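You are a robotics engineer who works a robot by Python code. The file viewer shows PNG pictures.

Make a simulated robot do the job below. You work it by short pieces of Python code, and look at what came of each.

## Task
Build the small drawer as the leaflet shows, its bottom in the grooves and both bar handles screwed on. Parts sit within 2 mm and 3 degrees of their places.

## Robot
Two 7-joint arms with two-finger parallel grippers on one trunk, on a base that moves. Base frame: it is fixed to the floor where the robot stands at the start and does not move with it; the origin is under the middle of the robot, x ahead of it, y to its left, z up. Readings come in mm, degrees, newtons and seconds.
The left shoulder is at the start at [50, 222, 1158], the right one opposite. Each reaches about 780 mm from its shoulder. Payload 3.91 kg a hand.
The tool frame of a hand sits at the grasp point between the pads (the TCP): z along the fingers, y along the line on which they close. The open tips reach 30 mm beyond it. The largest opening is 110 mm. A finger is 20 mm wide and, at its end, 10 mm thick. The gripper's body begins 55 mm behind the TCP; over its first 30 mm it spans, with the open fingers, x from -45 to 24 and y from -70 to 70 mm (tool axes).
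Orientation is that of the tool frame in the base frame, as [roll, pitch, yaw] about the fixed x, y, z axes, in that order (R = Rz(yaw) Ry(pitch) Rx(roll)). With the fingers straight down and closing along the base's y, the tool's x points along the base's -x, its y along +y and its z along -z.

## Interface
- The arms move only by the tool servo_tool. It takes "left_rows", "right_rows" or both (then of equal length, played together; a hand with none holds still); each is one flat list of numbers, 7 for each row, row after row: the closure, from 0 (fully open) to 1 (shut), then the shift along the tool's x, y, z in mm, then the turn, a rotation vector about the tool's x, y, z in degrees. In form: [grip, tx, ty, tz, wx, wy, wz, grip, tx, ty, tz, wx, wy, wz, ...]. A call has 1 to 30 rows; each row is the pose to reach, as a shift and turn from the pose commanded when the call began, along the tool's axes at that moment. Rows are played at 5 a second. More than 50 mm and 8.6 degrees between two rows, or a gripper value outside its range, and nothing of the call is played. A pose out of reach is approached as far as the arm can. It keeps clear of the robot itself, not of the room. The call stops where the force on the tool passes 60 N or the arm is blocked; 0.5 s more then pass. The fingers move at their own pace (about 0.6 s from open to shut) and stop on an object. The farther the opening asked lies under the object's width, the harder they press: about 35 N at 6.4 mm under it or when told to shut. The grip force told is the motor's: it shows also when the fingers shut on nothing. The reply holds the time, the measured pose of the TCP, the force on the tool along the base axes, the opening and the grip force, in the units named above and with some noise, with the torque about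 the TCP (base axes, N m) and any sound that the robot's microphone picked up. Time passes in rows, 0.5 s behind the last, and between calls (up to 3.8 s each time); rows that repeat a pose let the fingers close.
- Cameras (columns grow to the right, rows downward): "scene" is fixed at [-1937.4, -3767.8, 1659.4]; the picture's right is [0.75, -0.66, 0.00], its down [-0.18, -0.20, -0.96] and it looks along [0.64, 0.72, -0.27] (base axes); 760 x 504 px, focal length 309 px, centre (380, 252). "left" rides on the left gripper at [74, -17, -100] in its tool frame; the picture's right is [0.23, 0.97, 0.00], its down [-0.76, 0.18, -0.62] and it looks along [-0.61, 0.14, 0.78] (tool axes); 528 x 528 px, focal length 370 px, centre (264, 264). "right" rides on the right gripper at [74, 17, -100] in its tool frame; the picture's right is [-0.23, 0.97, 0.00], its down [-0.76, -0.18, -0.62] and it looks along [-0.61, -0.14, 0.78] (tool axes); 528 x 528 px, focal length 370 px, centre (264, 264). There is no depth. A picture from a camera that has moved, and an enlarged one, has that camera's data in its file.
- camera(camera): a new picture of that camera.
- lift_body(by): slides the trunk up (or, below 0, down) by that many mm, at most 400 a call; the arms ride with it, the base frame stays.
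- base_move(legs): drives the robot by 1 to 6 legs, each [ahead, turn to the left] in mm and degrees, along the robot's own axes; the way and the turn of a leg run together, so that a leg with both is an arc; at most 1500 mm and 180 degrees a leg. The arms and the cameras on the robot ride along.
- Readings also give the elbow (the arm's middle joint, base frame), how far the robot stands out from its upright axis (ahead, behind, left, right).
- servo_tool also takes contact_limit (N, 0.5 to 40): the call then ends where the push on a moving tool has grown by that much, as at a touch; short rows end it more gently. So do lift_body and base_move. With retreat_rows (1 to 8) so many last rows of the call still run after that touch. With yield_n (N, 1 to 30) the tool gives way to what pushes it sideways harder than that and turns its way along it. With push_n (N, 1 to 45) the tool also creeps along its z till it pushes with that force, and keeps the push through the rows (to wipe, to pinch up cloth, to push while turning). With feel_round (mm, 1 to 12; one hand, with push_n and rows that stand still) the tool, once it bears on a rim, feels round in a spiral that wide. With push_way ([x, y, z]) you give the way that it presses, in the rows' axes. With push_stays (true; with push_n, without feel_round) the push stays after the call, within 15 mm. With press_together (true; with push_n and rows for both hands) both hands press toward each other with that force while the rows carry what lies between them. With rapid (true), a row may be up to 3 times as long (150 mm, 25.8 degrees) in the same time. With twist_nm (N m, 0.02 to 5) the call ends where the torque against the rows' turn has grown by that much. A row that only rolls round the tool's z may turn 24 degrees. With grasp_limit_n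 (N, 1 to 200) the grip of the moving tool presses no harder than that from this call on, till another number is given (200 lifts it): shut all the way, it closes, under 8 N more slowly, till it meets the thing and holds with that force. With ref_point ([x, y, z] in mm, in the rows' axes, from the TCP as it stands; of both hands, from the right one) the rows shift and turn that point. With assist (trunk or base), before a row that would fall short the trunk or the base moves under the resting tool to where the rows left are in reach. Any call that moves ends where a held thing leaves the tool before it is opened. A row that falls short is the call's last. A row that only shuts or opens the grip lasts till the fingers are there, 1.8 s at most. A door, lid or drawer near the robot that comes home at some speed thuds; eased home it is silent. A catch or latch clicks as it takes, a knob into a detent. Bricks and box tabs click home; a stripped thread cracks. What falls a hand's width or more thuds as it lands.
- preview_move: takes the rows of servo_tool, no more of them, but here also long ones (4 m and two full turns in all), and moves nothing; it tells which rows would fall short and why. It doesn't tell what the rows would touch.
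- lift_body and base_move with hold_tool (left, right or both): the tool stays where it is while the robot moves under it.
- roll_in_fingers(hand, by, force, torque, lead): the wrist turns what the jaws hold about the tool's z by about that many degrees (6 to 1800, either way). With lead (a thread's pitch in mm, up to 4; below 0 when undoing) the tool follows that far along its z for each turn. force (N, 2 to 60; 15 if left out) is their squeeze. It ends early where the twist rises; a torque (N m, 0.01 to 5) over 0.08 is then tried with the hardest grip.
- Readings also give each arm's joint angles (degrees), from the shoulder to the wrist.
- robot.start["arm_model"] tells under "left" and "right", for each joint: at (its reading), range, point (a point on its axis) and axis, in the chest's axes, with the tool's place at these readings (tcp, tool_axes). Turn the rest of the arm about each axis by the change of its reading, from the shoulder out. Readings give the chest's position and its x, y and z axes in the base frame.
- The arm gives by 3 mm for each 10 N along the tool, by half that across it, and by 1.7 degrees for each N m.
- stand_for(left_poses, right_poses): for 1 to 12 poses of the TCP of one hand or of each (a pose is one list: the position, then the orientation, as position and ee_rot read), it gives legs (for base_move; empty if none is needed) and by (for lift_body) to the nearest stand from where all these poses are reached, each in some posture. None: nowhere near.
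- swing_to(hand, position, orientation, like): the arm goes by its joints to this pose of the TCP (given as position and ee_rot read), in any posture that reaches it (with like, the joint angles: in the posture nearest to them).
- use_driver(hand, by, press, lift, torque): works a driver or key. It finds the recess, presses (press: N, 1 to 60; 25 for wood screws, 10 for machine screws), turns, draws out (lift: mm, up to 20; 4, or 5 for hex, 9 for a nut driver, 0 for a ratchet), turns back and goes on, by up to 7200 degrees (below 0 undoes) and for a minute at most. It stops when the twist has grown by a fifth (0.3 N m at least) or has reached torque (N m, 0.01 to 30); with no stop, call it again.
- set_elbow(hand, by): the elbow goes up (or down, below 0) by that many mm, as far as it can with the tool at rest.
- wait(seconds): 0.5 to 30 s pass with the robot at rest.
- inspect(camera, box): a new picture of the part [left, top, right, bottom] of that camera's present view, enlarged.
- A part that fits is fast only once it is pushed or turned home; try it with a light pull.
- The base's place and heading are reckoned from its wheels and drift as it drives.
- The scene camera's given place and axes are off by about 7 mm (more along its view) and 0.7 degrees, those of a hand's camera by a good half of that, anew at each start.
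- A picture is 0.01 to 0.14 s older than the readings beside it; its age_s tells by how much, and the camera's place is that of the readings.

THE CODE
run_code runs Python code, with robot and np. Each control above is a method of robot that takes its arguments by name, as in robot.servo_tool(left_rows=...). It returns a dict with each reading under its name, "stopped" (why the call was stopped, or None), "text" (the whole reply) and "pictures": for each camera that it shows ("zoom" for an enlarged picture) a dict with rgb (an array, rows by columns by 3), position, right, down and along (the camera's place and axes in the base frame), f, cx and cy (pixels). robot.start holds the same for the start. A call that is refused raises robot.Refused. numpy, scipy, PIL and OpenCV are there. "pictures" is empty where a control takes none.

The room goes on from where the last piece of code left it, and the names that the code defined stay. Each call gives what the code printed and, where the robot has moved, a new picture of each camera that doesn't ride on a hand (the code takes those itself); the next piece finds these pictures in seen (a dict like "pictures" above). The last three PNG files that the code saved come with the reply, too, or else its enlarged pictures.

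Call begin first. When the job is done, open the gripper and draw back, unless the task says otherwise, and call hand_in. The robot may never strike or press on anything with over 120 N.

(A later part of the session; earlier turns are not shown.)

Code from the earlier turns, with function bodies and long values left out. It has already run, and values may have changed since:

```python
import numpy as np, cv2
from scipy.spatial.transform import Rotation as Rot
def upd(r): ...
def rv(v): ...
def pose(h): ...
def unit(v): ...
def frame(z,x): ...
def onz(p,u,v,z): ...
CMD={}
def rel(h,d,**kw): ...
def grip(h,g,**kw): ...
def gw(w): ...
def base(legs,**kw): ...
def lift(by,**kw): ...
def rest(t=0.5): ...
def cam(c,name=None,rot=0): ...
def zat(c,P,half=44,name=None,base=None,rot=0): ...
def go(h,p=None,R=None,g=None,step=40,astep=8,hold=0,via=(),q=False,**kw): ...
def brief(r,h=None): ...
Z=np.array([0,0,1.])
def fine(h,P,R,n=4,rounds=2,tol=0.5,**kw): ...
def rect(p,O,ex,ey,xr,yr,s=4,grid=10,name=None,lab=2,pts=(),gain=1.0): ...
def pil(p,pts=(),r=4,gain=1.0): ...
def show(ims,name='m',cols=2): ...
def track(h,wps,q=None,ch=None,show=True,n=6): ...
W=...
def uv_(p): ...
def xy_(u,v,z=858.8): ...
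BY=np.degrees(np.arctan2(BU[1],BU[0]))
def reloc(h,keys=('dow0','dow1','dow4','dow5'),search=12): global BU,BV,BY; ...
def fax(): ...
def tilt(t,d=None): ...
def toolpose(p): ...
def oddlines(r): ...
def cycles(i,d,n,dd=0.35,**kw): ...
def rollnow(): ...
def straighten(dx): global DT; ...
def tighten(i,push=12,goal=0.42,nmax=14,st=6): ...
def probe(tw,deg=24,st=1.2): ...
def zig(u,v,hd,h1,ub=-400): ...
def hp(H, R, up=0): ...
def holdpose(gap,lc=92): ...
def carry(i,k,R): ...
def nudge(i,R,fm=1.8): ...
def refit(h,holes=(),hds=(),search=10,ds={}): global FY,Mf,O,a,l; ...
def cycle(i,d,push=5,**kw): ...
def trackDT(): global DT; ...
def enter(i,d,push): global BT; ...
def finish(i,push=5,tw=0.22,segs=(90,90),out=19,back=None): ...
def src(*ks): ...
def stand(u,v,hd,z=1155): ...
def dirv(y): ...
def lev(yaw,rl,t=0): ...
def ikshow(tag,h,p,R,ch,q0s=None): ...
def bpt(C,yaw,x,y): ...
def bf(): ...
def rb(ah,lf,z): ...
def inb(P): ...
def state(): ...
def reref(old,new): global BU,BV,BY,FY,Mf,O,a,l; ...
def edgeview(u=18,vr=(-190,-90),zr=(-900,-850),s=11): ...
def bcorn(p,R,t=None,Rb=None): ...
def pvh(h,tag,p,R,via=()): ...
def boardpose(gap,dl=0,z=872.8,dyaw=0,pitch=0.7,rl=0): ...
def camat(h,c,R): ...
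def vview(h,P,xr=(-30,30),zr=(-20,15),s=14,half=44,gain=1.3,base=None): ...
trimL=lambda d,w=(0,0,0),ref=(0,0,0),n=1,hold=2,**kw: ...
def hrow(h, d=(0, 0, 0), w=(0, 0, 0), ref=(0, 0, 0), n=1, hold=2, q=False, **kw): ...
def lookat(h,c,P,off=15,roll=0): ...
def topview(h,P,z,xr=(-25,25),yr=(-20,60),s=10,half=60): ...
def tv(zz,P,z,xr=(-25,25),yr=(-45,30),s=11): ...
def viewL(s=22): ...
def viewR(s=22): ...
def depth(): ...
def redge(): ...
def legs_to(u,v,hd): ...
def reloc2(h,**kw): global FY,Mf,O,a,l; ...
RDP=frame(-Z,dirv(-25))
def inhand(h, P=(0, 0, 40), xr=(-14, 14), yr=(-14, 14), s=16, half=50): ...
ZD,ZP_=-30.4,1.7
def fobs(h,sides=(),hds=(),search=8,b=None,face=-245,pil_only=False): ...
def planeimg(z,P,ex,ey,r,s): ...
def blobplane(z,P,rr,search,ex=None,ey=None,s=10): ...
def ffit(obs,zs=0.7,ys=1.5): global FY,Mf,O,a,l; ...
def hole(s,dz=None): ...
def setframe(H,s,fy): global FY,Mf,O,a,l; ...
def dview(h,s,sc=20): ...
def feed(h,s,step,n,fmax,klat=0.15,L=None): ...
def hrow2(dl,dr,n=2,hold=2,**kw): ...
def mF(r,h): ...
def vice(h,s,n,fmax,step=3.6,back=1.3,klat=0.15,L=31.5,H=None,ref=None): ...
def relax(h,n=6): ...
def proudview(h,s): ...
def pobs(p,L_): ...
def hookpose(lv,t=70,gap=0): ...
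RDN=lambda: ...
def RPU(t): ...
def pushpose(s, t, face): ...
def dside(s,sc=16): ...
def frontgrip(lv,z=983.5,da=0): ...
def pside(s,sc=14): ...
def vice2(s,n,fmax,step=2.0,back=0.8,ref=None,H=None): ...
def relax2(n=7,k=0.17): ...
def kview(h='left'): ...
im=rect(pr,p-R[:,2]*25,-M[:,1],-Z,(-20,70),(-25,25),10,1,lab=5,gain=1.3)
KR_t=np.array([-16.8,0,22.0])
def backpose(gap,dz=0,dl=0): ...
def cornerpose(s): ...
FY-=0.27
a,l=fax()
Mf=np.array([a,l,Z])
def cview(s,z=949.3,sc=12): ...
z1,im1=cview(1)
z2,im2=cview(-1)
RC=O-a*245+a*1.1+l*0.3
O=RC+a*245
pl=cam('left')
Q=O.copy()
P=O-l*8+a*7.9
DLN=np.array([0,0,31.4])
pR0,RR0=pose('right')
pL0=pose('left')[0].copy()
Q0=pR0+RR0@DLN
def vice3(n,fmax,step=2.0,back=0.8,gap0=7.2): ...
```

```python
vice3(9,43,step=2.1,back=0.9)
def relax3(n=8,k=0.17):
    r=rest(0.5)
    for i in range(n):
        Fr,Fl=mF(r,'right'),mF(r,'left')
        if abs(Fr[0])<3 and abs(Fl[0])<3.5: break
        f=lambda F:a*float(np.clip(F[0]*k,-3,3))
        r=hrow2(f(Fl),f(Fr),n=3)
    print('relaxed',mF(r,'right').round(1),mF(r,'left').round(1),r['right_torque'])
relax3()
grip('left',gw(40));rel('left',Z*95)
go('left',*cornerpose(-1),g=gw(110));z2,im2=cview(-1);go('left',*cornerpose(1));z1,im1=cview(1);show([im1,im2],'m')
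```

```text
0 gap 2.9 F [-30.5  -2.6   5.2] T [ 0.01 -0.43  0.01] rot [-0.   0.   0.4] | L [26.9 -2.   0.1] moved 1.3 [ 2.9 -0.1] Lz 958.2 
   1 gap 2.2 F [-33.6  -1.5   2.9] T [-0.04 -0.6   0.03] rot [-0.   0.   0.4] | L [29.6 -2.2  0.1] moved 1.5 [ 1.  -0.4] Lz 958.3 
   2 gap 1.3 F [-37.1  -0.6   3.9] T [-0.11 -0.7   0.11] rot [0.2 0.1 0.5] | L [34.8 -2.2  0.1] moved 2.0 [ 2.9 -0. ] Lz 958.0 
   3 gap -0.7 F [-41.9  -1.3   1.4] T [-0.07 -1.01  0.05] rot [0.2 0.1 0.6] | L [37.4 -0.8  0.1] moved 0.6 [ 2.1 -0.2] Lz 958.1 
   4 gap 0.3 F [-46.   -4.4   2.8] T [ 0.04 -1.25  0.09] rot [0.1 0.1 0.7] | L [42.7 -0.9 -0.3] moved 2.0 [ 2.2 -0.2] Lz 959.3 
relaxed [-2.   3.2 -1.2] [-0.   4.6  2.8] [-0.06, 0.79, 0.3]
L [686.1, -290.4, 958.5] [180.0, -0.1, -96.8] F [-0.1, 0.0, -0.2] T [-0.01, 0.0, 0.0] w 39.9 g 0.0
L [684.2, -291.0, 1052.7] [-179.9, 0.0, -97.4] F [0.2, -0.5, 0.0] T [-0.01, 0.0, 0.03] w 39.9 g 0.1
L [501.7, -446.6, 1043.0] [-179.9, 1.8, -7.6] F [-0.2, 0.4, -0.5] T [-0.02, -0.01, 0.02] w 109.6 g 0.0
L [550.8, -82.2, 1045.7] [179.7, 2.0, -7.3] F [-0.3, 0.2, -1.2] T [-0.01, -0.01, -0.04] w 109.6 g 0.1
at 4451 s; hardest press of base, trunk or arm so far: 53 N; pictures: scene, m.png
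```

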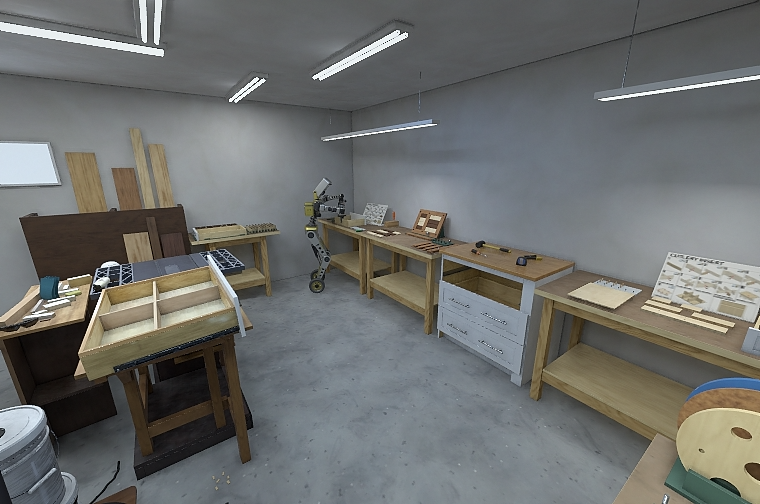

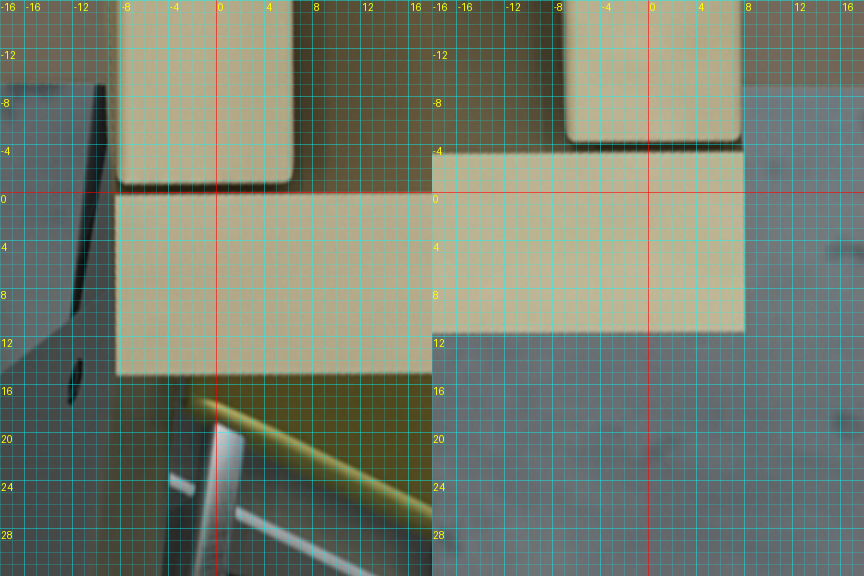

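```python
hrow('right',w=l*1.2,ref=DLN,n=2);grip('right',gw(36));rel('right',Z*75,step=15)
z1,im1=cview(1)
RC=O-a*245+a*2.5;FY+=0.55;a,l=fax();Mf=np.array([a,l,Z]);O=RC+a*245
# right camera: from the outside right
cR=hole(-1)-l*170+Z*130-a*5
TRv=camat('right',cR,frame(unit(-Z*0.85+l*0.5),-l));print(uv_(TRv[0]),TRv[0][2]);track('right',[TRv])
go('right',*TRv,g=gw(100));rest()
z=zat('right',hole(-1)+Z*8,110);im2=rect(z,hole(-1)-l*7.5,a,-Z,(-22,22),(-60,42),7,2,lab=5)
show([im1,im2,pil(cam('right'))],'m',3)
```

```text
R [425.3, -266.0, 926.6] [180.0, 0.0, -97.0] F [-3.2, 3.0, -1.7] T [0.12, 0.23, 0.19] w 14.8 g 34.8
R [427.6, -268.3, 925.8] [-179.5, -0.3, -97.4] F [0.3, 0.0, -0.3] T [0.01, 0.02, 0.01] w 35.8 g 0.1
R [425.6, -268.2, 1002.3] [-179.5, -0.3, -97.5] F [0.8, 0.6, 0.8] T [0.0, 0.02, 0.0] w 35.8 g 0.1
[  65.63 -483.14] 976.1115824469954
    [ 420. -488.  976.] m20 [ 72.  30. -66.  81. 101. -91. -69.] [ 127. -623. 1090.]
R [418.5, -489.9, 975.3] [-179.5, 30.5, -97.3] F [-0.8, 0.2, 0.0] T [-0.01, 0.01, -0.01] w 99.9 g 0.1
at 4458 s; hardest press of base, trunk or arm so far: 53 N; pictures: scene, m.png
```

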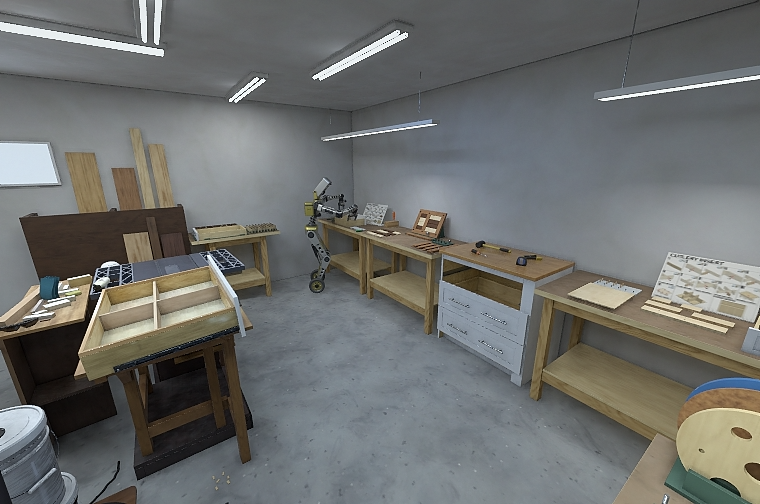

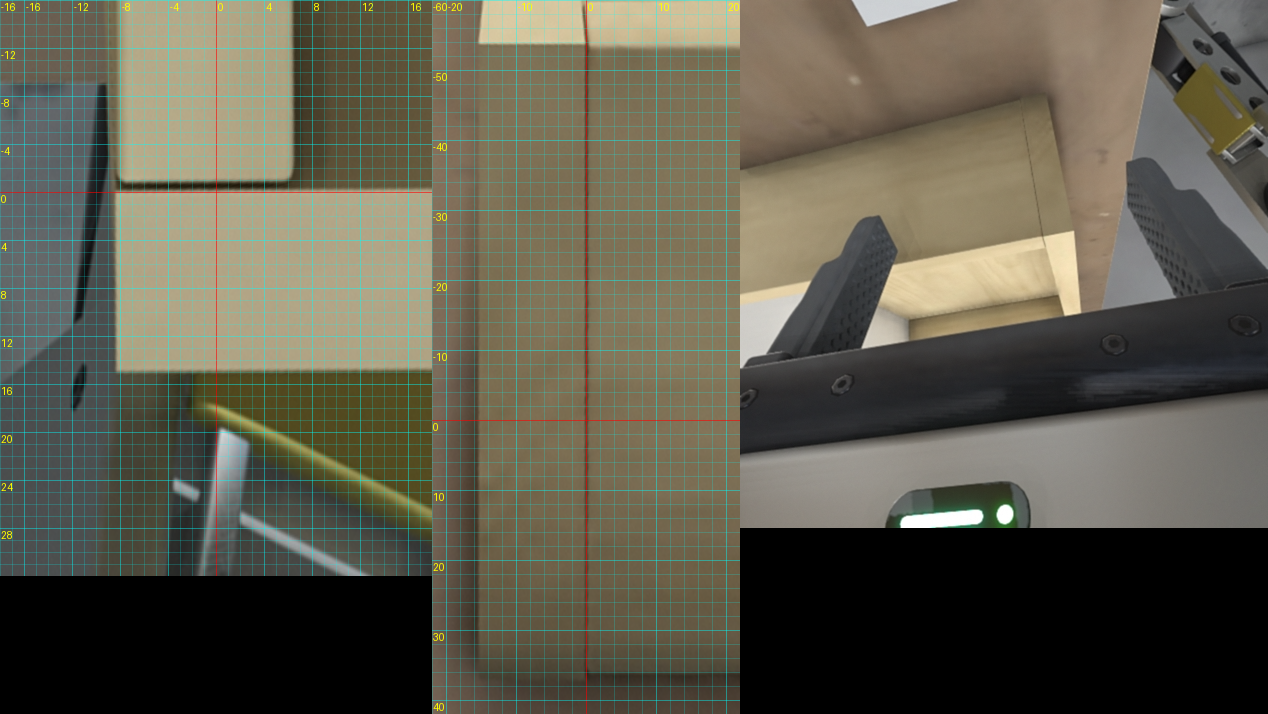

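```python
print(uv_(O),FY-BY)
h0=bf()[3]
go('left',rb(500,150,1130),lev(h0+0,0,70),g=gw(40))
TRr=(rb(450,-170,1050),lev(h0+5,0,62));track('right',[(pose('right')[0]+Z*50,pose('right')[1]),TRr])
go('right',*TRr,via=[(pose('right')[0]+Z*50,pose('right')[1])],g=gw(24))
legs=zig(-400,-345,-15,-90,ub=-400);print(legs);base(legs);state()
T=(xy_(70,-640,1000),lev(-15,0,62));go('right',*T,g=gw(60))
pr=cam('right',name='r0')
```

```text
[ 303.29 -249.79] -1.1337548953297718
L [572.2, -310.9, 1128.1] [-180.0, -19.8, -33.8] F [-0.3, -0.3, -0.4] T [-0.03, 0.04, -0.03] w 40.3 g 0.0
    [ 418. -490. 1025.] m20 [ 76.  30. -63.  82. 103. -95. -65.] [ 130. -626. 1109.]
    [ 354. -547. 1050.] m16 [  84.   49.  -72.  121.   68.  -92. -116.] [  44. -662. 1148.]
R [353.0, -547.3, 1051.3] [-180.0, -28.5, -29.4] F [-0.2, 0.2, 0.2] T [-0.02, 0.05, -0.02] w 24.1 g 0.0
turn points [-400. -137.] [-400. -345.]
[[-101.9, 0.0], [0.0, -61.8], [207.8, 0.0], [0.0, 75.0], [-0.0, 0.0]]
L [484.7, -357.2, 1126.9] [180.0, -19.9, -22.3] F [-0.3, -0.9, -0.3] T [0.0, 0.0, -0.01] w 40.3 g 0.0
R [317.4, -632.0, 1051.2] [-179.8, -28.5, -18.0] F [-0.7, 0.3, 0.0] T [-0.02, -0.04, -0.01] w 24.1 g 0.0
base [-35.0, -305.1, -22.6] [-36.5, -307.2, 1168.6] [557.0, 293.0, 451.0, 501.0]
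base uv [-405. -345.] hd -17.0 chest 1169 out [557.0, 293.0, 451.0, 501.0]
  left tcp uv [ 117.5 -346.1] 1126.9 rel [ 500.  152. 1127.] elbow rel [ 283.  390. 1240.] q [107, 38, -86, 97, -92, 92, 60]
  right tcp uv [ -22. -636.] 1051.2 rel [ 451. -166. 1051.] elbow rel [ 260. -437. 1149.] q [83, 49, -71, 122, 67, -92, -116]
R [406.7, -648.0, 998.9] [179.7, -27.8, -20.4] F [0.5, 0.5, 0.1] T [0.03, -0.01, -0.01] w 59.8 g 0.1
at 4472 s; hardest press of base, trunk or arm so far: 53 N; pictures: scene, r0.png
```

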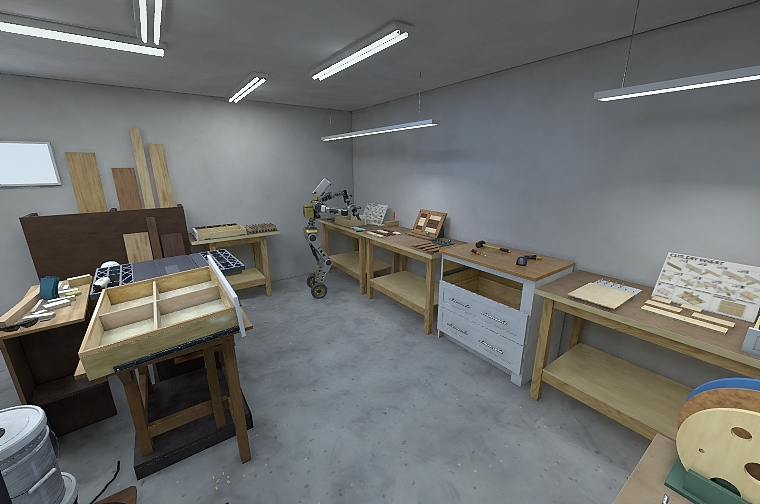

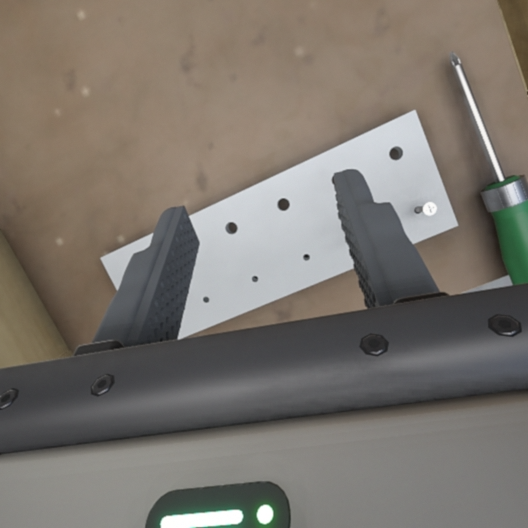

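```python
reloc('right',keys=('dow0','dow2','dow3'),search=20)
print(uv_(O));a,l=fax();Mf=np.array([a,l,Z])
Sx=W['scr1'].copy();RDP=frame(-Z,dirv(-25))
go('right',Sx+Z*75,RDP,g=gw(24));fine('right',Sx+Z*40,RDP,n=3)
z,im=inhand('right',(0,0,40),s=20);show([im],'m')
```

```text
Traceback (most recent call last):
  File "code394", line 1, in <module>
    reloc('right',keys=('dow0','dow2','dow3'),search=20)
    ~~~~~^^^^^^^^^^^^^^^^^^^^^^^^^^^^^^^^^^^^^^^^^^^^^^^
  File "code106", line 14, in reloc
    a,b_,th,res=rigid2(A,B);print('reloc',len(A),b_-a,'%.2f deg'%th,'res %.2f'%res)
                ~~~~~~^^^^^
  File "code106", line 3, in rigid2
    A=np.array(A)[:,:2];B=np.array(B)[:,:2];a=A-A.mean(0);bb=B-B.mean(0)
      ~~~~~~~~~~~^^^^^^
IndexError: too many indices for array: array is 1-dimensional, but 2 were indexed
at 4472 s; hardest press of base, trunk or arm so far: 53 N; pictures: scene, 6186_zoom.png, 6187_zoom.png, 6188_zoom.png
```

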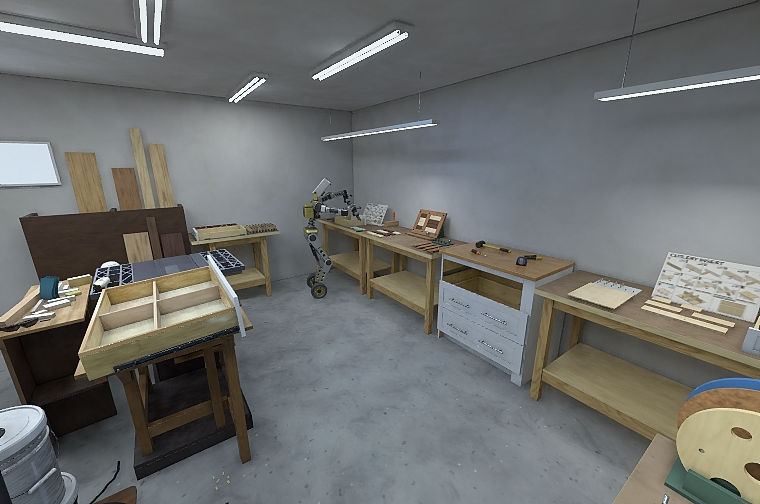

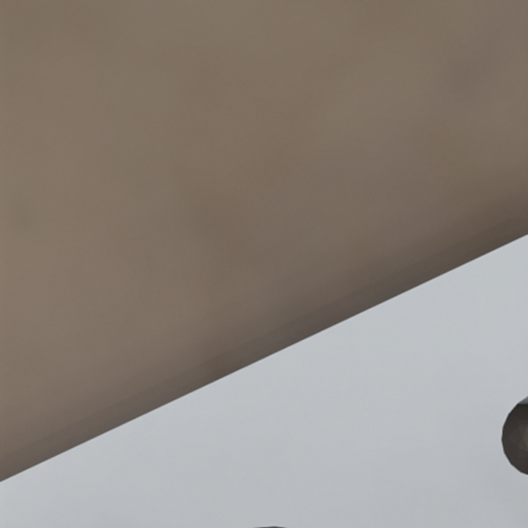

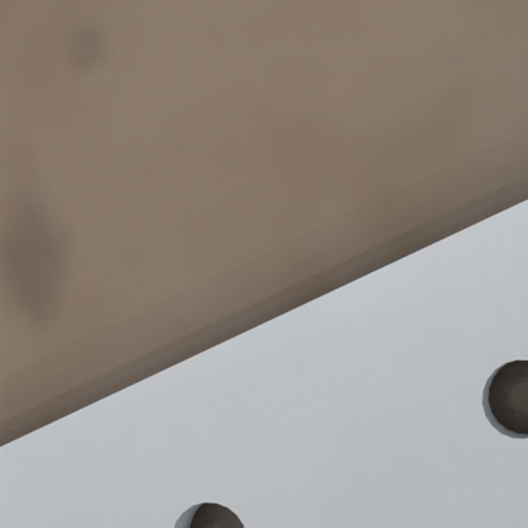

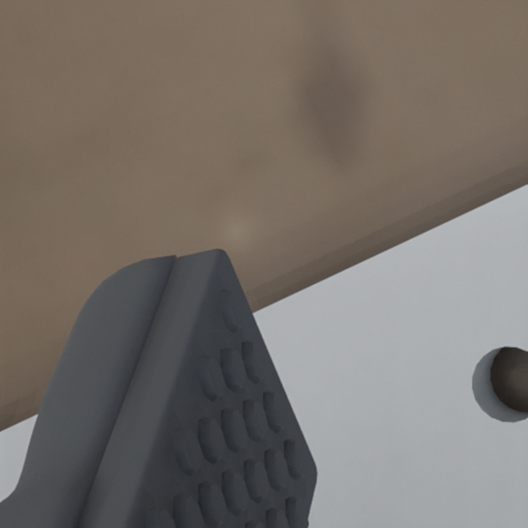

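```python
old=[tuple(uv_(W[k])) for k in ('dow0','dow2','dow3')];new=[tuple(uv_(onz(pr,u+.5,v+.5,869.8))) for u,v in ((395,153),(283,205),(231,228))]
print(np.round(old,1),np.round(new,1))
O0=O.copy();FY0=FY
reref(old,new);reloc2('right',keys=('dow0','dow2','dow3'),search=8)
print(uv_(O),uv_(O0));state()
Sx=W['scr1'].copy();RDP=frame(-Z,dirv(-25))
go('right',Sx+Z*75,RDP,g=gw(24));fine('right',Sx+Z*40,RDP,n=3)
z,im=inhand('right',(0,0,40),s=20);show([im],'m')
```

```text
[[ 105.5 -710.1]
 [ 106.  -630.1]
 [ 106.2 -590.1]] [[  75.6 -727.9]
 [  78.4 -647.8]
 [  80.5 -607.8]]
reref [-29.32 -14.93] -1.96 deg res 0.30
reloc 2 [ 0.02 -1.92] -0.06 deg res 0.01
[ 303.29 -249.79] [ 316.08 -222.45]
base uv [-388. -343.] hd -14.9 chest 1169 out [576.0, 293.0, 451.0, 455.0]
  left tcp uv [ 134.  -324.8] 1126.9 rel [ 500.  152. 1127.] elbow rel [ 283.  390. 1240.] q [107, 38, -86, 97, -92, 92, 59]
  right tcp uv [  95.1 -623.6] 998.8 rel [ 539. -147.  999.] elbow rel [ 294. -387. 1126.] q [79, 38, -76, 100, 59, -84, -122]
R [372.9, -691.9, 969.0] [-180.0, 0.0, -32.7] F [0.1, 0.1, 0.0] T [0.02, -0.01, 0.0] w 23.9 g 0.0
fine right last err [-0.61 -0.9   0.5 ] 0.05 deg
at 4483 s; hardest press of base, trunk or arm so far: 53 N; pictures: scene, m.png
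```

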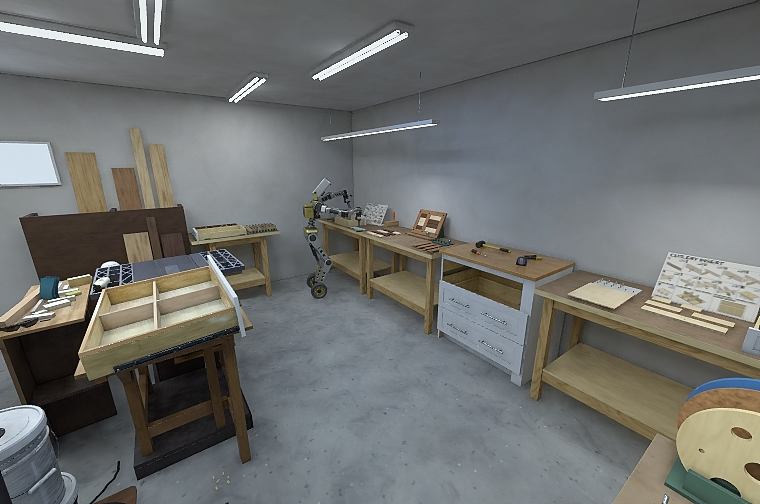

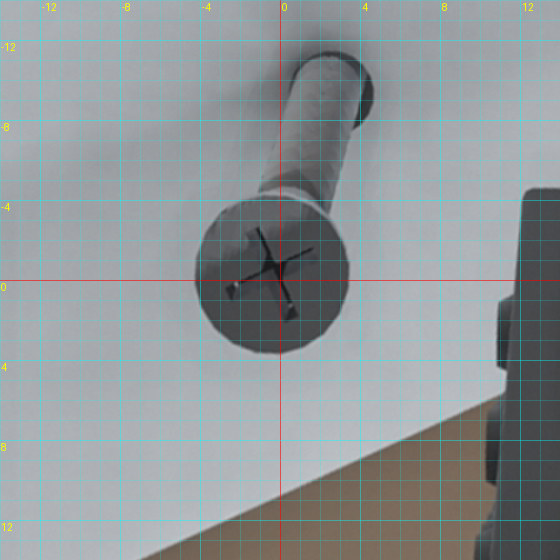

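```python
p,R=toolpose(z);Hd=p+R@[0.2,-0.4,40];Hd[2]=894.0
RS=RDP@rv([0,-4,0])
go('right',Hd-RS[:,2]*38,RS);go('right',Hd-RS[:,2]*23.5,RS,contact_limit=4,step=5)
grip('right',1.0,grasp_limit_n=15)
rel('right',-RS[:,2]*18,step=5,contact_limit=5);rel('right',Z*50,step=15)
z,im=inhand('right',(0,0,58.5),xr=(-14,14),yr=(-8,24),s=18,half=60)
brief(rest(),'right');show([im,pil(z)],'m')
```

```text
R [377.3, -690.1, 931.7] [179.9, 3.8, -32.6] F [0.3, -0.6, 0.3] T [-0.01, -0.03, -0.04] w 23.9 g 0.1
R [376.1, -689.1, 916.9] [179.9, 3.8, -32.8] F [0.3, -0.2, 0.1] T [0.0, 0.01, 0.0] w 23.9 g 0.1
R [376.2, -689.2, 917.4] [179.8, 4.3, -32.8] F [0.2, -0.7, -0.1] T [0.01, -0.01, 0.01] w 6.5 g 23.8
R [377.1, -691.6, 934.4] [-180.0, 4.1, -32.6] F [0.6, -0.2, 0.1] T [0.01, -0.01, 0.0] w 6.5 g 23.8
R [377.0, -689.8, 984.9] [179.9, 4.2, -32.8] F [-0.9, 0.8, 0.3] T [0.0, 0.01, 0.01] w 6.5 g 24.3
R [377.0, -689.7, 984.7] [180.0, 4.2, -32.6] F [0.5, 0.2, 0.9] T [-0.01, 0.0, 0.02] w 6.5 g 24.2
at 4490 s; hardest press of base, trunk or arm so far: 53 N; pictures: scene, m.png
```

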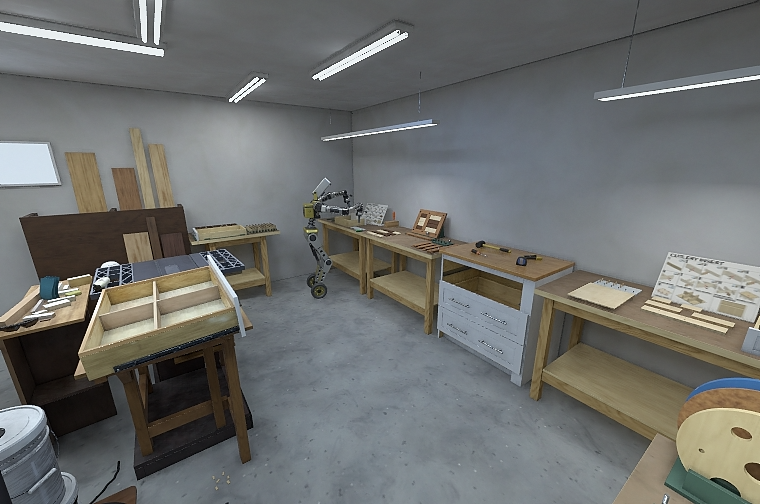

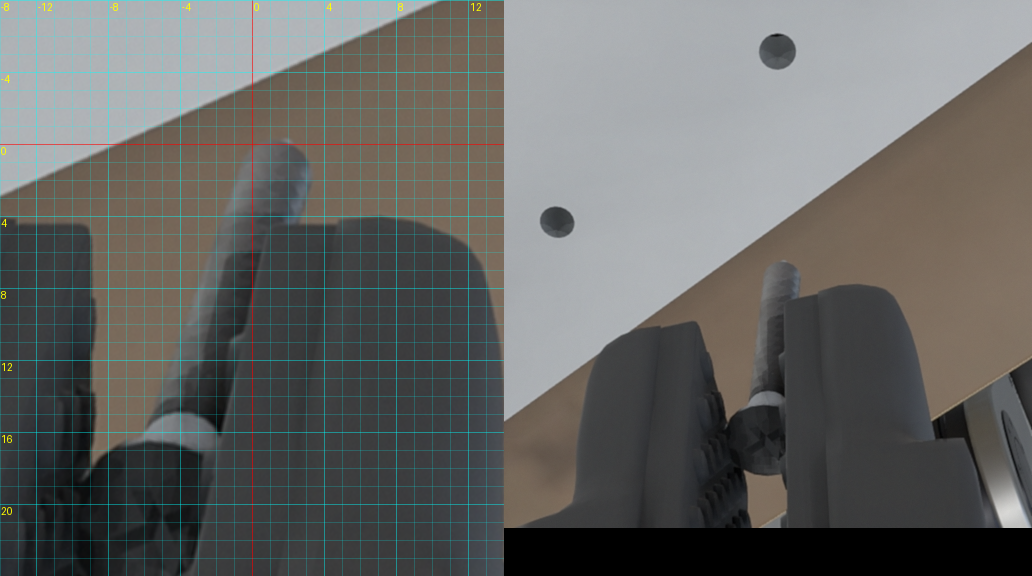

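```python
def shole(s): return O-a*260+l*182.5*s+Z*ZP_
O=xy_(310,-236,924.9)
SL=58.5
V1=(xy_(10,-560,990),lev(-12,0,50));T=(shole(-1)-a*(SL+42)+Z*10,tilt(3))
track('right',[V1,T]);go('right',*T,via=[V1]);state()
pr=cam('right',name='r0')
go('left',xy_(140,-400,1060),tilt(90),g=gw(110));pl=cam('left',name='l0')
Q=hole(-1);Q[2]=949.3
show([rect(pl,Q,-l,-a,(-60,40),(-110,60),4,5,lab=2)],'m',1)
```

```text
[ 331. -573.  990.] m16 [ 76.  40. -82. 128.  41. -90. -98.] [  75. -783. 1112.]
    [ 287. -417.  937.] m7 [  59.   12. -120.  123.  -39. -108.  -79.] [ 137. -668. 1009.]
R [286.1, -417.9, 935.3] [-179.6, -87.1, -9.2] F [-0.4, 0.5, -0.1] T [-0.02, -0.04, -0.01] w 6.5 g 24.5
base uv [-388. -343.] hd -14.9 chest 1167 out [558.0, 293.0, 451.0, 347.0]
  left tcp uv [ 135.4 -325.7] 1127.1 rel [ 501.  152. 1127.] elbow rel [ 284.  389. 1238.] q [107, 38, -86, 97, -92, 92, 59]
  right tcp uv [ -54.9 -411.9] 935.3 rel [340.  19. 935.] elbow rel [ 283. -280.  988.] q [54, 15, -116, 123, -43, -105, -83]
L [480.9, -431.8, 1061.2] [-179.9, -0.1, -8.9] F [-0.6, -0.5, 1.2] T [-0.01, 0.0, 0.0] w 110.0 g 0.1
at 4495 s; hardest press of base, trunk or arm so far: 53 N; pictures: scene, r0.png, l0.png, m.png
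```

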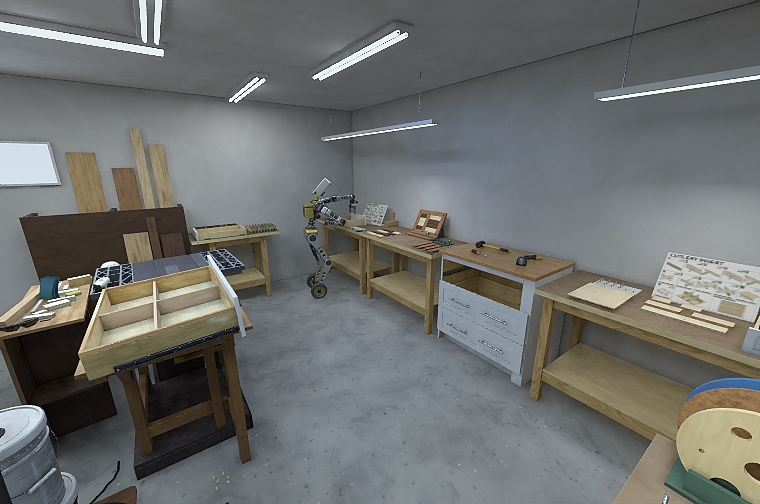

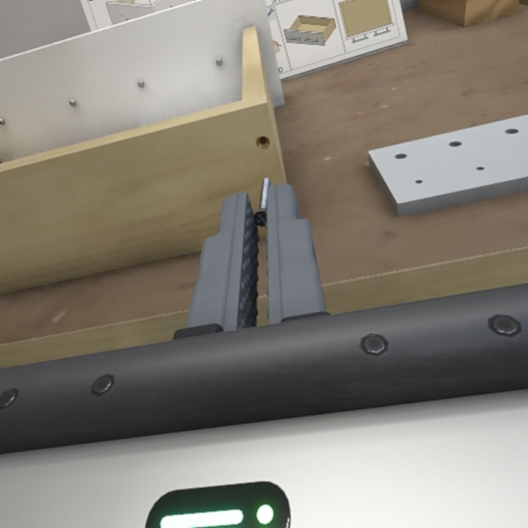

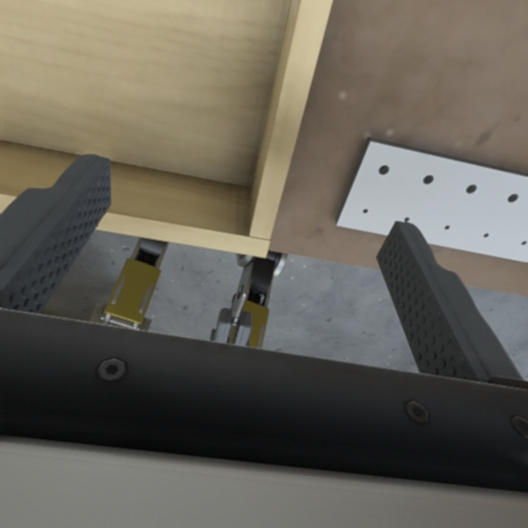

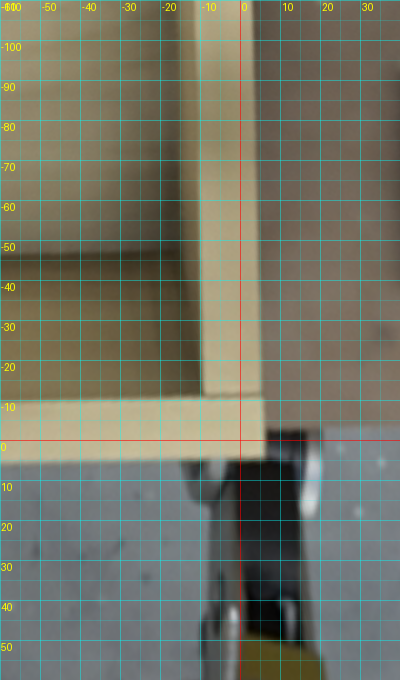

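```python
setframe(hole(-1)+a*11.2+l*1.7,-1,FY+1.45);print(uv_(O),FY-BY)
go('right',shole(-1)-a*(SL+28),tilt(0),step=10);rest()
def screwviews(s):
    zr_=zat('right',shole(s)-a*12-Z*4,44);pR,RR=toolpose(zr_)
    zl=zat('left',pR+RR[:,2]*44,44)
    Hm=blobplane(zr_,shole(s),4.0,7)
    print('hole seen',None if Hm is None else (Mf@(Hm-shole(s))).round(2),'cams',(Mf@(zl['position']-pR)).round(0))
    return zr_,Hm,[rect(zr_,shole(s),-l,-Z,(-12,12),(-9,21),18,1,lab=2,gain=1.2),rect(zr_,pR+RR[:,2]*SL,RR[:,1],-RR[:,0],(-12,12),(-15,15),18,1,lab=2,gain=1.2),rect(zl,pR+RR[:,2]*40,RR[:,1],-RR[:,2],(-12,12),(-24,20),12,1,lab=4,gain=1.2)]
zr_,Hm,ims=screwviews(-1);show(ims,'m',3)
```

```text
[ 316.66 -228.29] 0.3162451046702275
R [312.5, -421.2, 923.8] [38.7, -89.9, 134.3] F [0.7, 0.1, 0.1] T [0.0, 0.03, -0.02] w 6.5 g 24.2
hole seen [ 0.   -1.35  1.15] cams [244.  25. 233.]
at 4496 s; hardest press of base, trunk or arm so far: 53 N; pictures: scene, m.png
```

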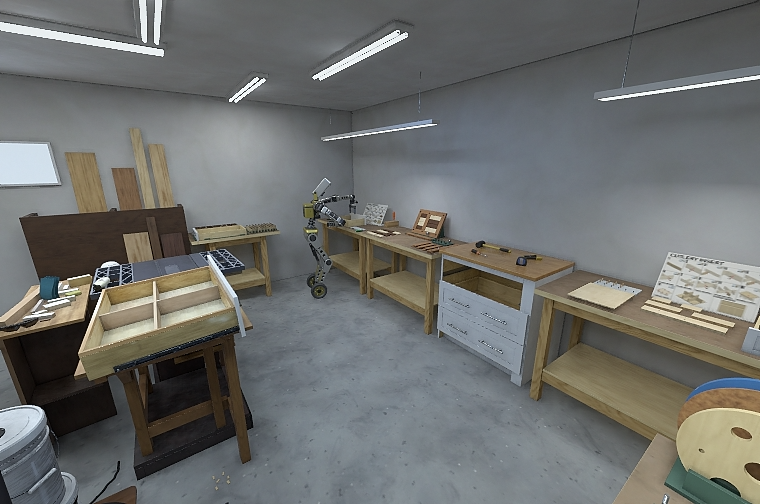

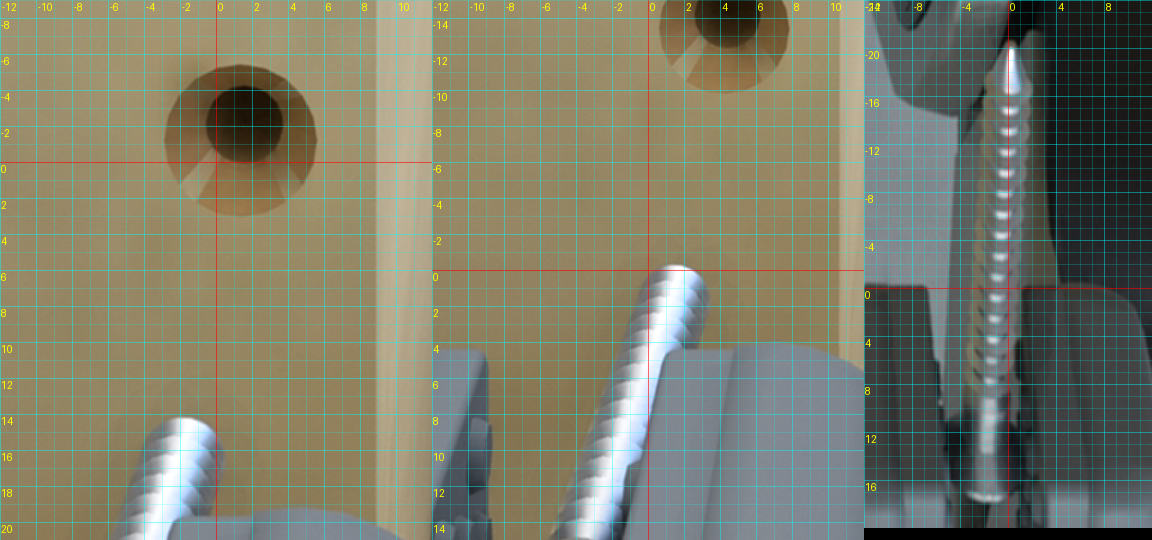

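```python
def screwpose(H,gap,TIPv,HEADv):
    d=unit(TIPv-HEADv);ax=np.cross(d,[0,0,1]);Rc=rv(np.degrees(np.arcsin(np.linalg.norm(ax)))*unit(ax))
    R=tilt(0)@Rc;return H-a*gap-R@TIPv,R
TIPv=np.array([0.4,2.15,58.5]);HEADv=np.array([-0.2,-0.15,23.5])
O=O+(Hm-shole(-1))
go('right',*screwpose(shole(-1),9,TIPv,HEADv),step=8)
def scheck(s,sc=20):
    rest();z=zat('right',shole(s)-Z*3,36);p,R=toolpose(z);Hm=blobplane(z,shole(s),4.0,4);e=Mf@(p+R@TIPv-(shole(s) if Hm is None else Hm));print('tip-hole',e.round(2),Hm is not None)
    return e,rect(z,shole(s),-l,-Z,(-10,10),(-8,14),sc,1,lab=2,gain=1.2)
e,im1=scheck(-1)
hrow('right',a*(-e[0]-3)-l*e[1]-Z*e[2],n=3);e,im2=scheck(-1);show([im1,im2],'m')
```

```text
R [331.0, -427.0, 926.5] [171.7, -89.1, 4.9] F [0.3, 0.3, 0.5] T [0.01, 0.0, -0.01] w 6.5 g 24.2
tip-hole [-8.43  0.01 -1.17] True
R [334.8, -427.5, 928.3] [171.1, -89.1, 5.4] F [-0.9, 0.3, -0.1] T [-0.02, 0.0, 0.05] w 6.5 g 23.1
tip-hole [-3.63  0.35 -0.27] True
at 4499 s; hardest press of base, trunk or arm so far: 53 N; pictures: scene, m.png
```

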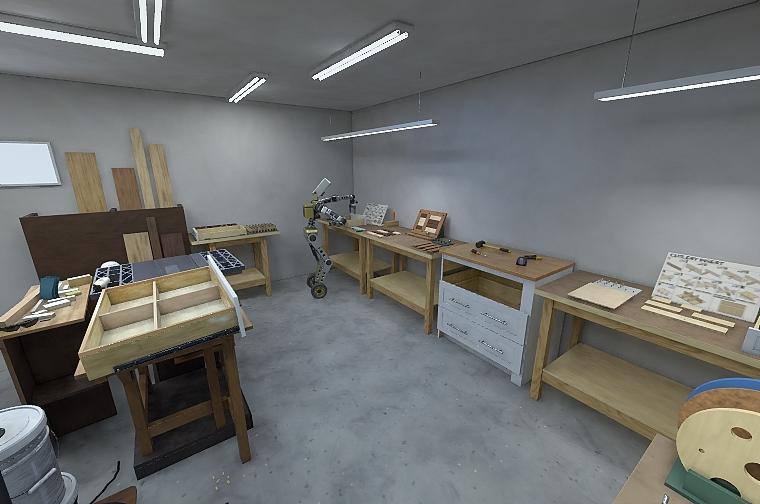

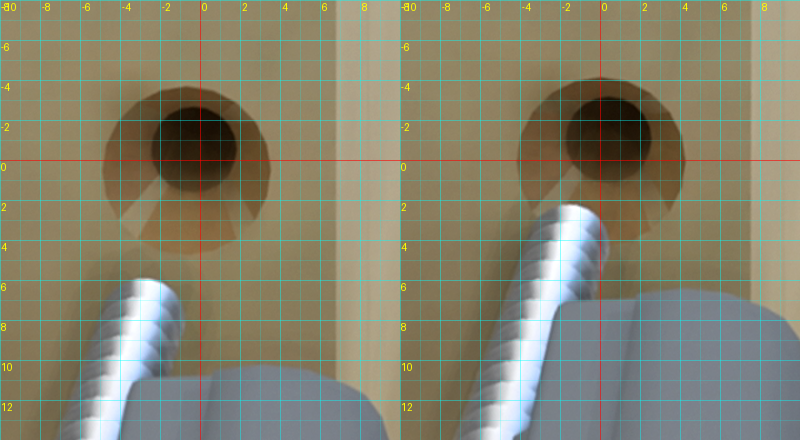

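```python
def sfeed(s,n=12,step=2.5,fmax=2.6,lat0=(0,0,0)):
    lat=np.array(lat0,float)
    for k in range(n):
        r=hrow('right',a*step+lat,n=2,hold=2,q=True);F=mF(r,'right');p,R=pose('right');Q=Mf@(p+R@TIPv-shole(s))
        print('  %d tip'%k,Q.round(1),'F',F.round(1));lat=(l*F[1]+Z*F[2])*0.2*(np.hypot(F[1],F[2])>1.2)
        if -F[0]>fmax or Q[0]>21.5 or r['stopped']: break
sfeed(-1,lat0=-l*0.3+Z*0.3)
rest();z=zat('right',shole(-1)-Z*3-a*6,44);show([pil(z)],'m')
```

```text
0 tip [-0.5 -0.1 -0.6] F [0.1 0.1 0. ]
  1 tip [ 1.9 -0.8 -0.4] F [ 0.6 -0.5 -0.3]
  2 tip [ 4.  -0.8  0.1] F [-0.1 -0.2 -0. ]
  3 tip [ 5.2 -0.1 -0.4] F [-1.6  0.   0.8]
  4 tip [ 8.3 -0.3  1.1] F [-0.4  0.8 -0.4]
  5 tip [11.5 -0.7  0.6] F [-1.2  1.2 -0.3]
  6 tip [13.9  0.1 -0.1] F [-0.   0.1 -0. ]
  7 tip [15.8 -0.3  0.5] F [ 0.1  0.  -0.5]
  8 tip [18.  -0.3  0.2] F [-2.9 -1.  -0. ]
at 4508 s; hardest press of base, trunk or arm so far: 53 N; pictures: scene, m.png
```

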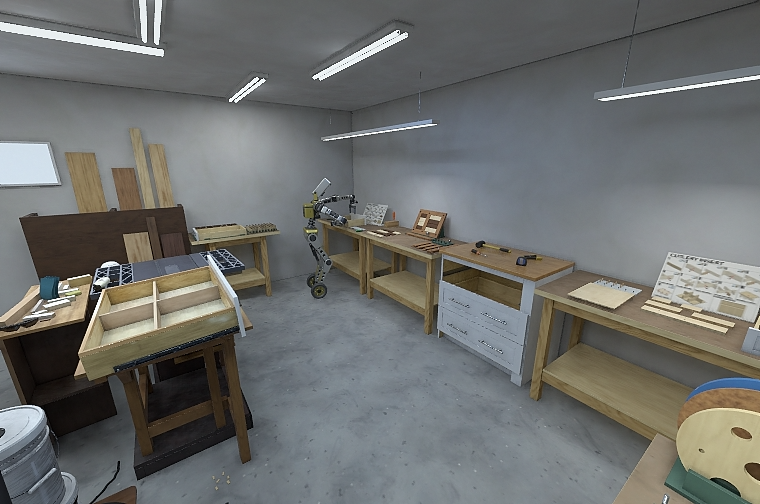

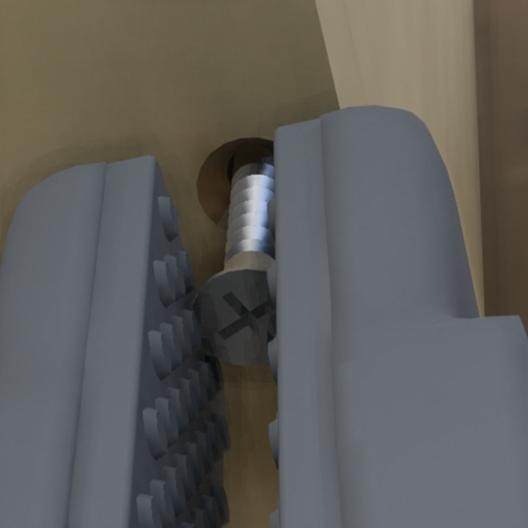

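```python
hrow('right',-a*0.5,n=1);grip('right',gw(22));hrow('right',-a*30,n=3);rest()
z=zat('right',shole(-1)-a*10,40);im1=rect(z,shole(-1),-l,-Z,(-12,12),(-8,16),18,1,lab=2,gain=1.2);print(Mf@(z['position']-shole(-1)))
Sx=W['scr0'].copy()
go('right',Sx+Z*75,RDP,via=[(pose('right')[0]+Z*50-a*10,tilt(10)),V1],g=gw(24));fine('right',Sx+Z*40,RDP,n=3)
z,im=inhand('right',(0,0,40),s=18);show([im1,im],'m')
```

```text
R [357.1, -431.3, 928.4] [172.4, -89.2, 4.0] F [-2.7, -1.2, 0.4] T [-0.01, -0.01, -0.05] w 6.5 g 24.1
R [357.7, -430.9, 928.5] [173.8, -89.2, 2.8] F [0.4, 0.8, 0.6] T [-0.03, 0.0, 0.0] w 21.8 g 0.0
R [328.0, -426.6, 928.6] [169.9, -89.0, 6.5] F [-0.2, 0.3, 1.1] T [0.01, 0.01, -0.02] w 21.8 g 0.1
[-171.28  -27.35   77.46]
R [368.4, -730.6, 968.1] [-179.8, 0.3, -32.5] F [0.2, -0.6, 0.4] T [0.0, -0.03, -0.01] w 23.3 g 0.1
fine right last err [-0.31  0.44  0.23] 0.15 deg
at 4523 s; hardest press of base, trunk or arm so far: 53 N; pictures: scene, m.png
```

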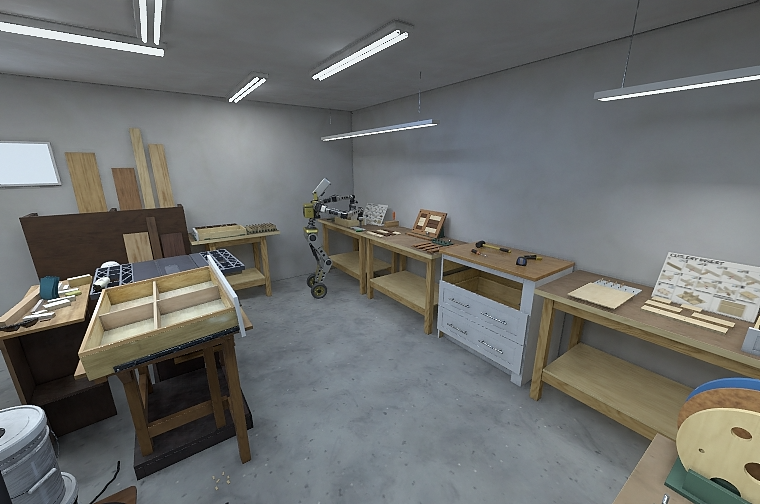

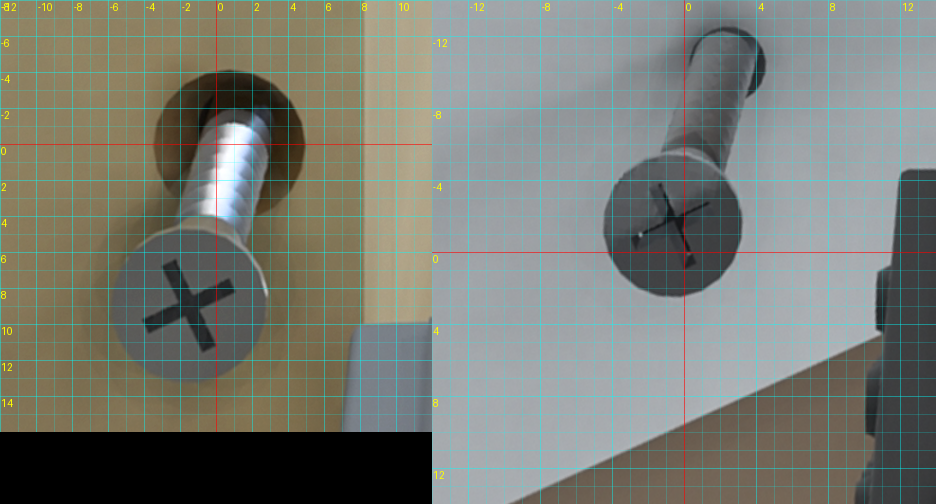

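```python
p,R=toolpose(z);Hd=p+R@[1.5,-0.6,40];Hd[2]=894.0
go('right',Hd-RS[:,2]*38,RS);go('right',Hd-RS[:,2]*23.5,RS,contact_limit=4,step=5)
grip('right',1.0,grasp_limit_n=15)
rel('right',-RS[:,2]*18,step=5,contact_limit=5);rel('right',Z*60,step=15)
z,im=inhand('right',(0,0,58.5),xr=(-14,14),yr=(-8,24),s=18,half=60)
h0=bf()[3]
go('left',rb(520,90,1130),lev(h0+0,0,70),g=gw(40))
go('right',rb(400,-20,1030),lev(h0+25,0,10),via=[(xy_(10,-560,1020),lev(-12,0,50))])
lift(25);state()
legs=zig(-410,30,-20,-90,ub=-400);print(legs);show([im],'m')
```

```text
R [369.4, -731.7, 932.1] [179.9, 3.9, -32.6] F [0.2, 0.3, -0.2] T [0.04, 0.02, -0.03] w 23.3 g 0.1
R [369.2, -731.6, 918.0] [179.8, 3.8, -32.7] F [0.7, -0.2, 1.2] T [-0.02, -0.01, -0.01] w 23.3 g 0.0
R [369.4, -731.3, 918.2] [179.8, 3.9, -32.5] F [-0.2, -0.2, 0.3] T [0.01, 0.01, 0.0] w 6.7 g 30.3
R [371.8, -732.4, 936.3] [179.8, 3.9, -32.5] F [-0.1, 0.2, 0.4] T [0.0, -0.05, 0.01] w 6.6 g 30.0
R [370.3, -733.2, 996.2] [179.8, 3.9, -32.5] F [0.2, 0.6, 0.8] T [-0.01, -0.02, -0.01] w 6.6 g 29.7
L [479.7, -422.6, 1128.7] [179.9, -19.6, -22.8] F [-0.2, 0.0, -0.8] T [-0.04, 0.03, -0.01] w 39.8 g 0.0
R [325.6, -477.9, 1029.6] [-179.8, -79.9, 2.5] F [0.0, -0.3, 0.2] T [-0.01, -0.01, 0.01] w 6.6 g 29.7
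L [479.3, -422.5, 1155.0] [179.9, -19.6, -22.8] F [0.0, -0.6, -0.1] T [-0.03, 0.01, 0.04] w 39.8 g 0.0
R [324.7, -478.3, 1055.1] [-179.8, -79.8, 2.3] F [-0.2, 0.0, -0.1] T [0.01, 0.0, -0.04] w 6.6 g 29.9
chest [-34.9, -306.0, 1191.2] [-435.0, 48.0]
base uv [-388. -343.] hd -14.9 chest 1191 out [577.0, 293.0, 395.0, 443.0]
  left tcp uv [ 137.2 -390.7] 1155.0 rel [ 520.   89. 1155.] elbow rel [ 313.  334. 1274.] q [107, 26, -87, 88, -92, 91, 61]
  right tcp uv [  -8.6 -466.6] 1055.1 rel [ 399.  -22. 1055.] elbow rel [ 273. -386. 1077.] q [63, 37, -92, 140, -17, -78, -97]
turn points [-400. -340.] [-400.   26.]
[[-12.2, 0.0], [0.0, -75.1], [-366.1, 0.0], [0.0, 70.0], [-10.6, 0.0]]
at 4534 s; hardest press of base, trunk or arm so far: 53 N; pictures: scene, m.png
```

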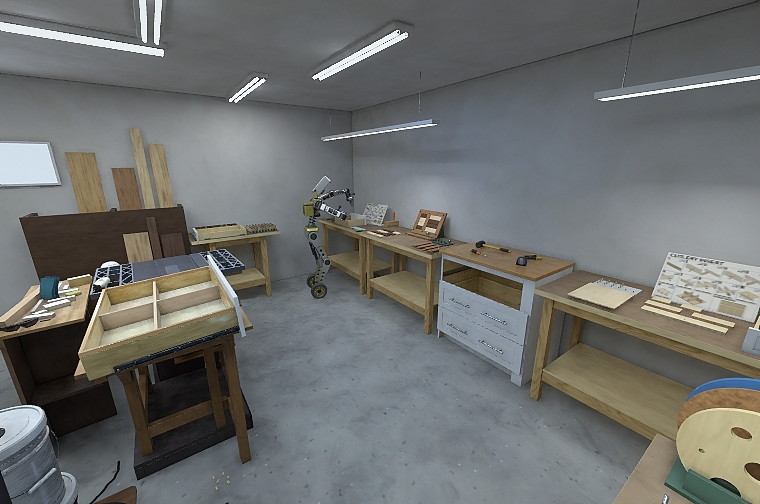

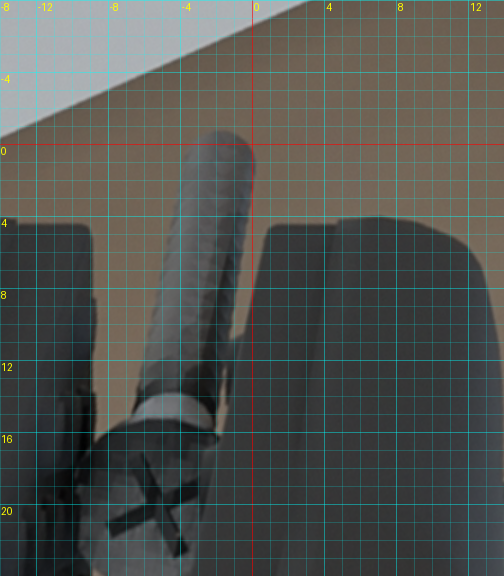

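```python
TIPv=np.array([0.75,-1.45,58.5]);HEADv=np.array([0.8,-0.4,23.5])
base(legs);lift(-25);state()
go('left',xy_(150,-50,1065),tilt(88),g=gw(110));rest();pl=cam('left',name='l0');state()
Q=hole(1);Q[2]=949.3
show([rect(pl,Q,-l,-a,(-50,60),(-110,60),4,5,lab=2)],'m',1)
```

```text
L [495.1, -112.0, 1153.6] [179.9, -19.8, -29.4] F [-0.2, 0.3, 0.1] T [0.05, 0.01, 0.01] w 39.8 g 0.0
R [335.0, -147.6, 1056.3] [178.2, -79.7, -2.0] F [-0.4, -0.1, 0.0] T [0.0, 0.01, -0.03] w 6.6 g 29.6
base [-3.0, 64.0, -29.2] [-4.1, 63.7, 1192.1] [577.0, 293.0, 395.0, 444.0]
L [494.7, -109.8, 1128.3] [179.9, -19.8, -29.4] F [-0.3, 0.1, -0.3] T [0.0, 0.01, 0.0] w 39.8 g 0.1
R [334.1, -148.5, 1030.1] [178.3, -79.9, -2.0] F [-0.2, -0.4, -0.2] T [0.01, -0.03, -0.04] w 6.6 g 29.9
chest [-4.0, 63.3, 1167.8] [-408.0, 74.0]
base uv [-406.   27.] hd -21.5 chest 1168 out [577.0, 293.0, 396.0, 444.0]
  left tcp uv [110.8 -78.8] 1128.3 rel [ 519.   91. 1128.] elbow rel [ 311.  335. 1254.] q [107, 26, -87, 88, -92, 91, 62]
  right tcp uv [ -43.2 -138.5] 1030.1 rel [ 398.  -21. 1030.] elbow rel [ 269. -387. 1052.] q [62, 37, -92, 139, -17, -78, -97]
L [538.2, -87.1, 1065.4] [-179.8, -2.1, -7.4] F [-0.3, 0.1, 0.8] T [0.02, 0.02, 0.02] w 110.2 g 0.1
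base uv [-406.   27.] hd -21.5 chest 1168 out [631.0, 293.0, 381.0, 444.0]
  left tcp uv [150.9 -50.5] 1065.5 rel [ 546.  132. 1066.] elbow rel [ 326.  318. 1214.] q [100, 23, -90, 68, -85, 96, 67]
  right tcp uv [ -43.2 -138.6] 1029.8 rel [ 398.  -21. 1030.] elbow rel [ 269. -387. 1052.] q [62, 37, -92, 139, -17, -78, -97]
at 4547 s; hardest press of base, trunk or arm so far: 53 N; pictures: scene, l0.png, m.png
```

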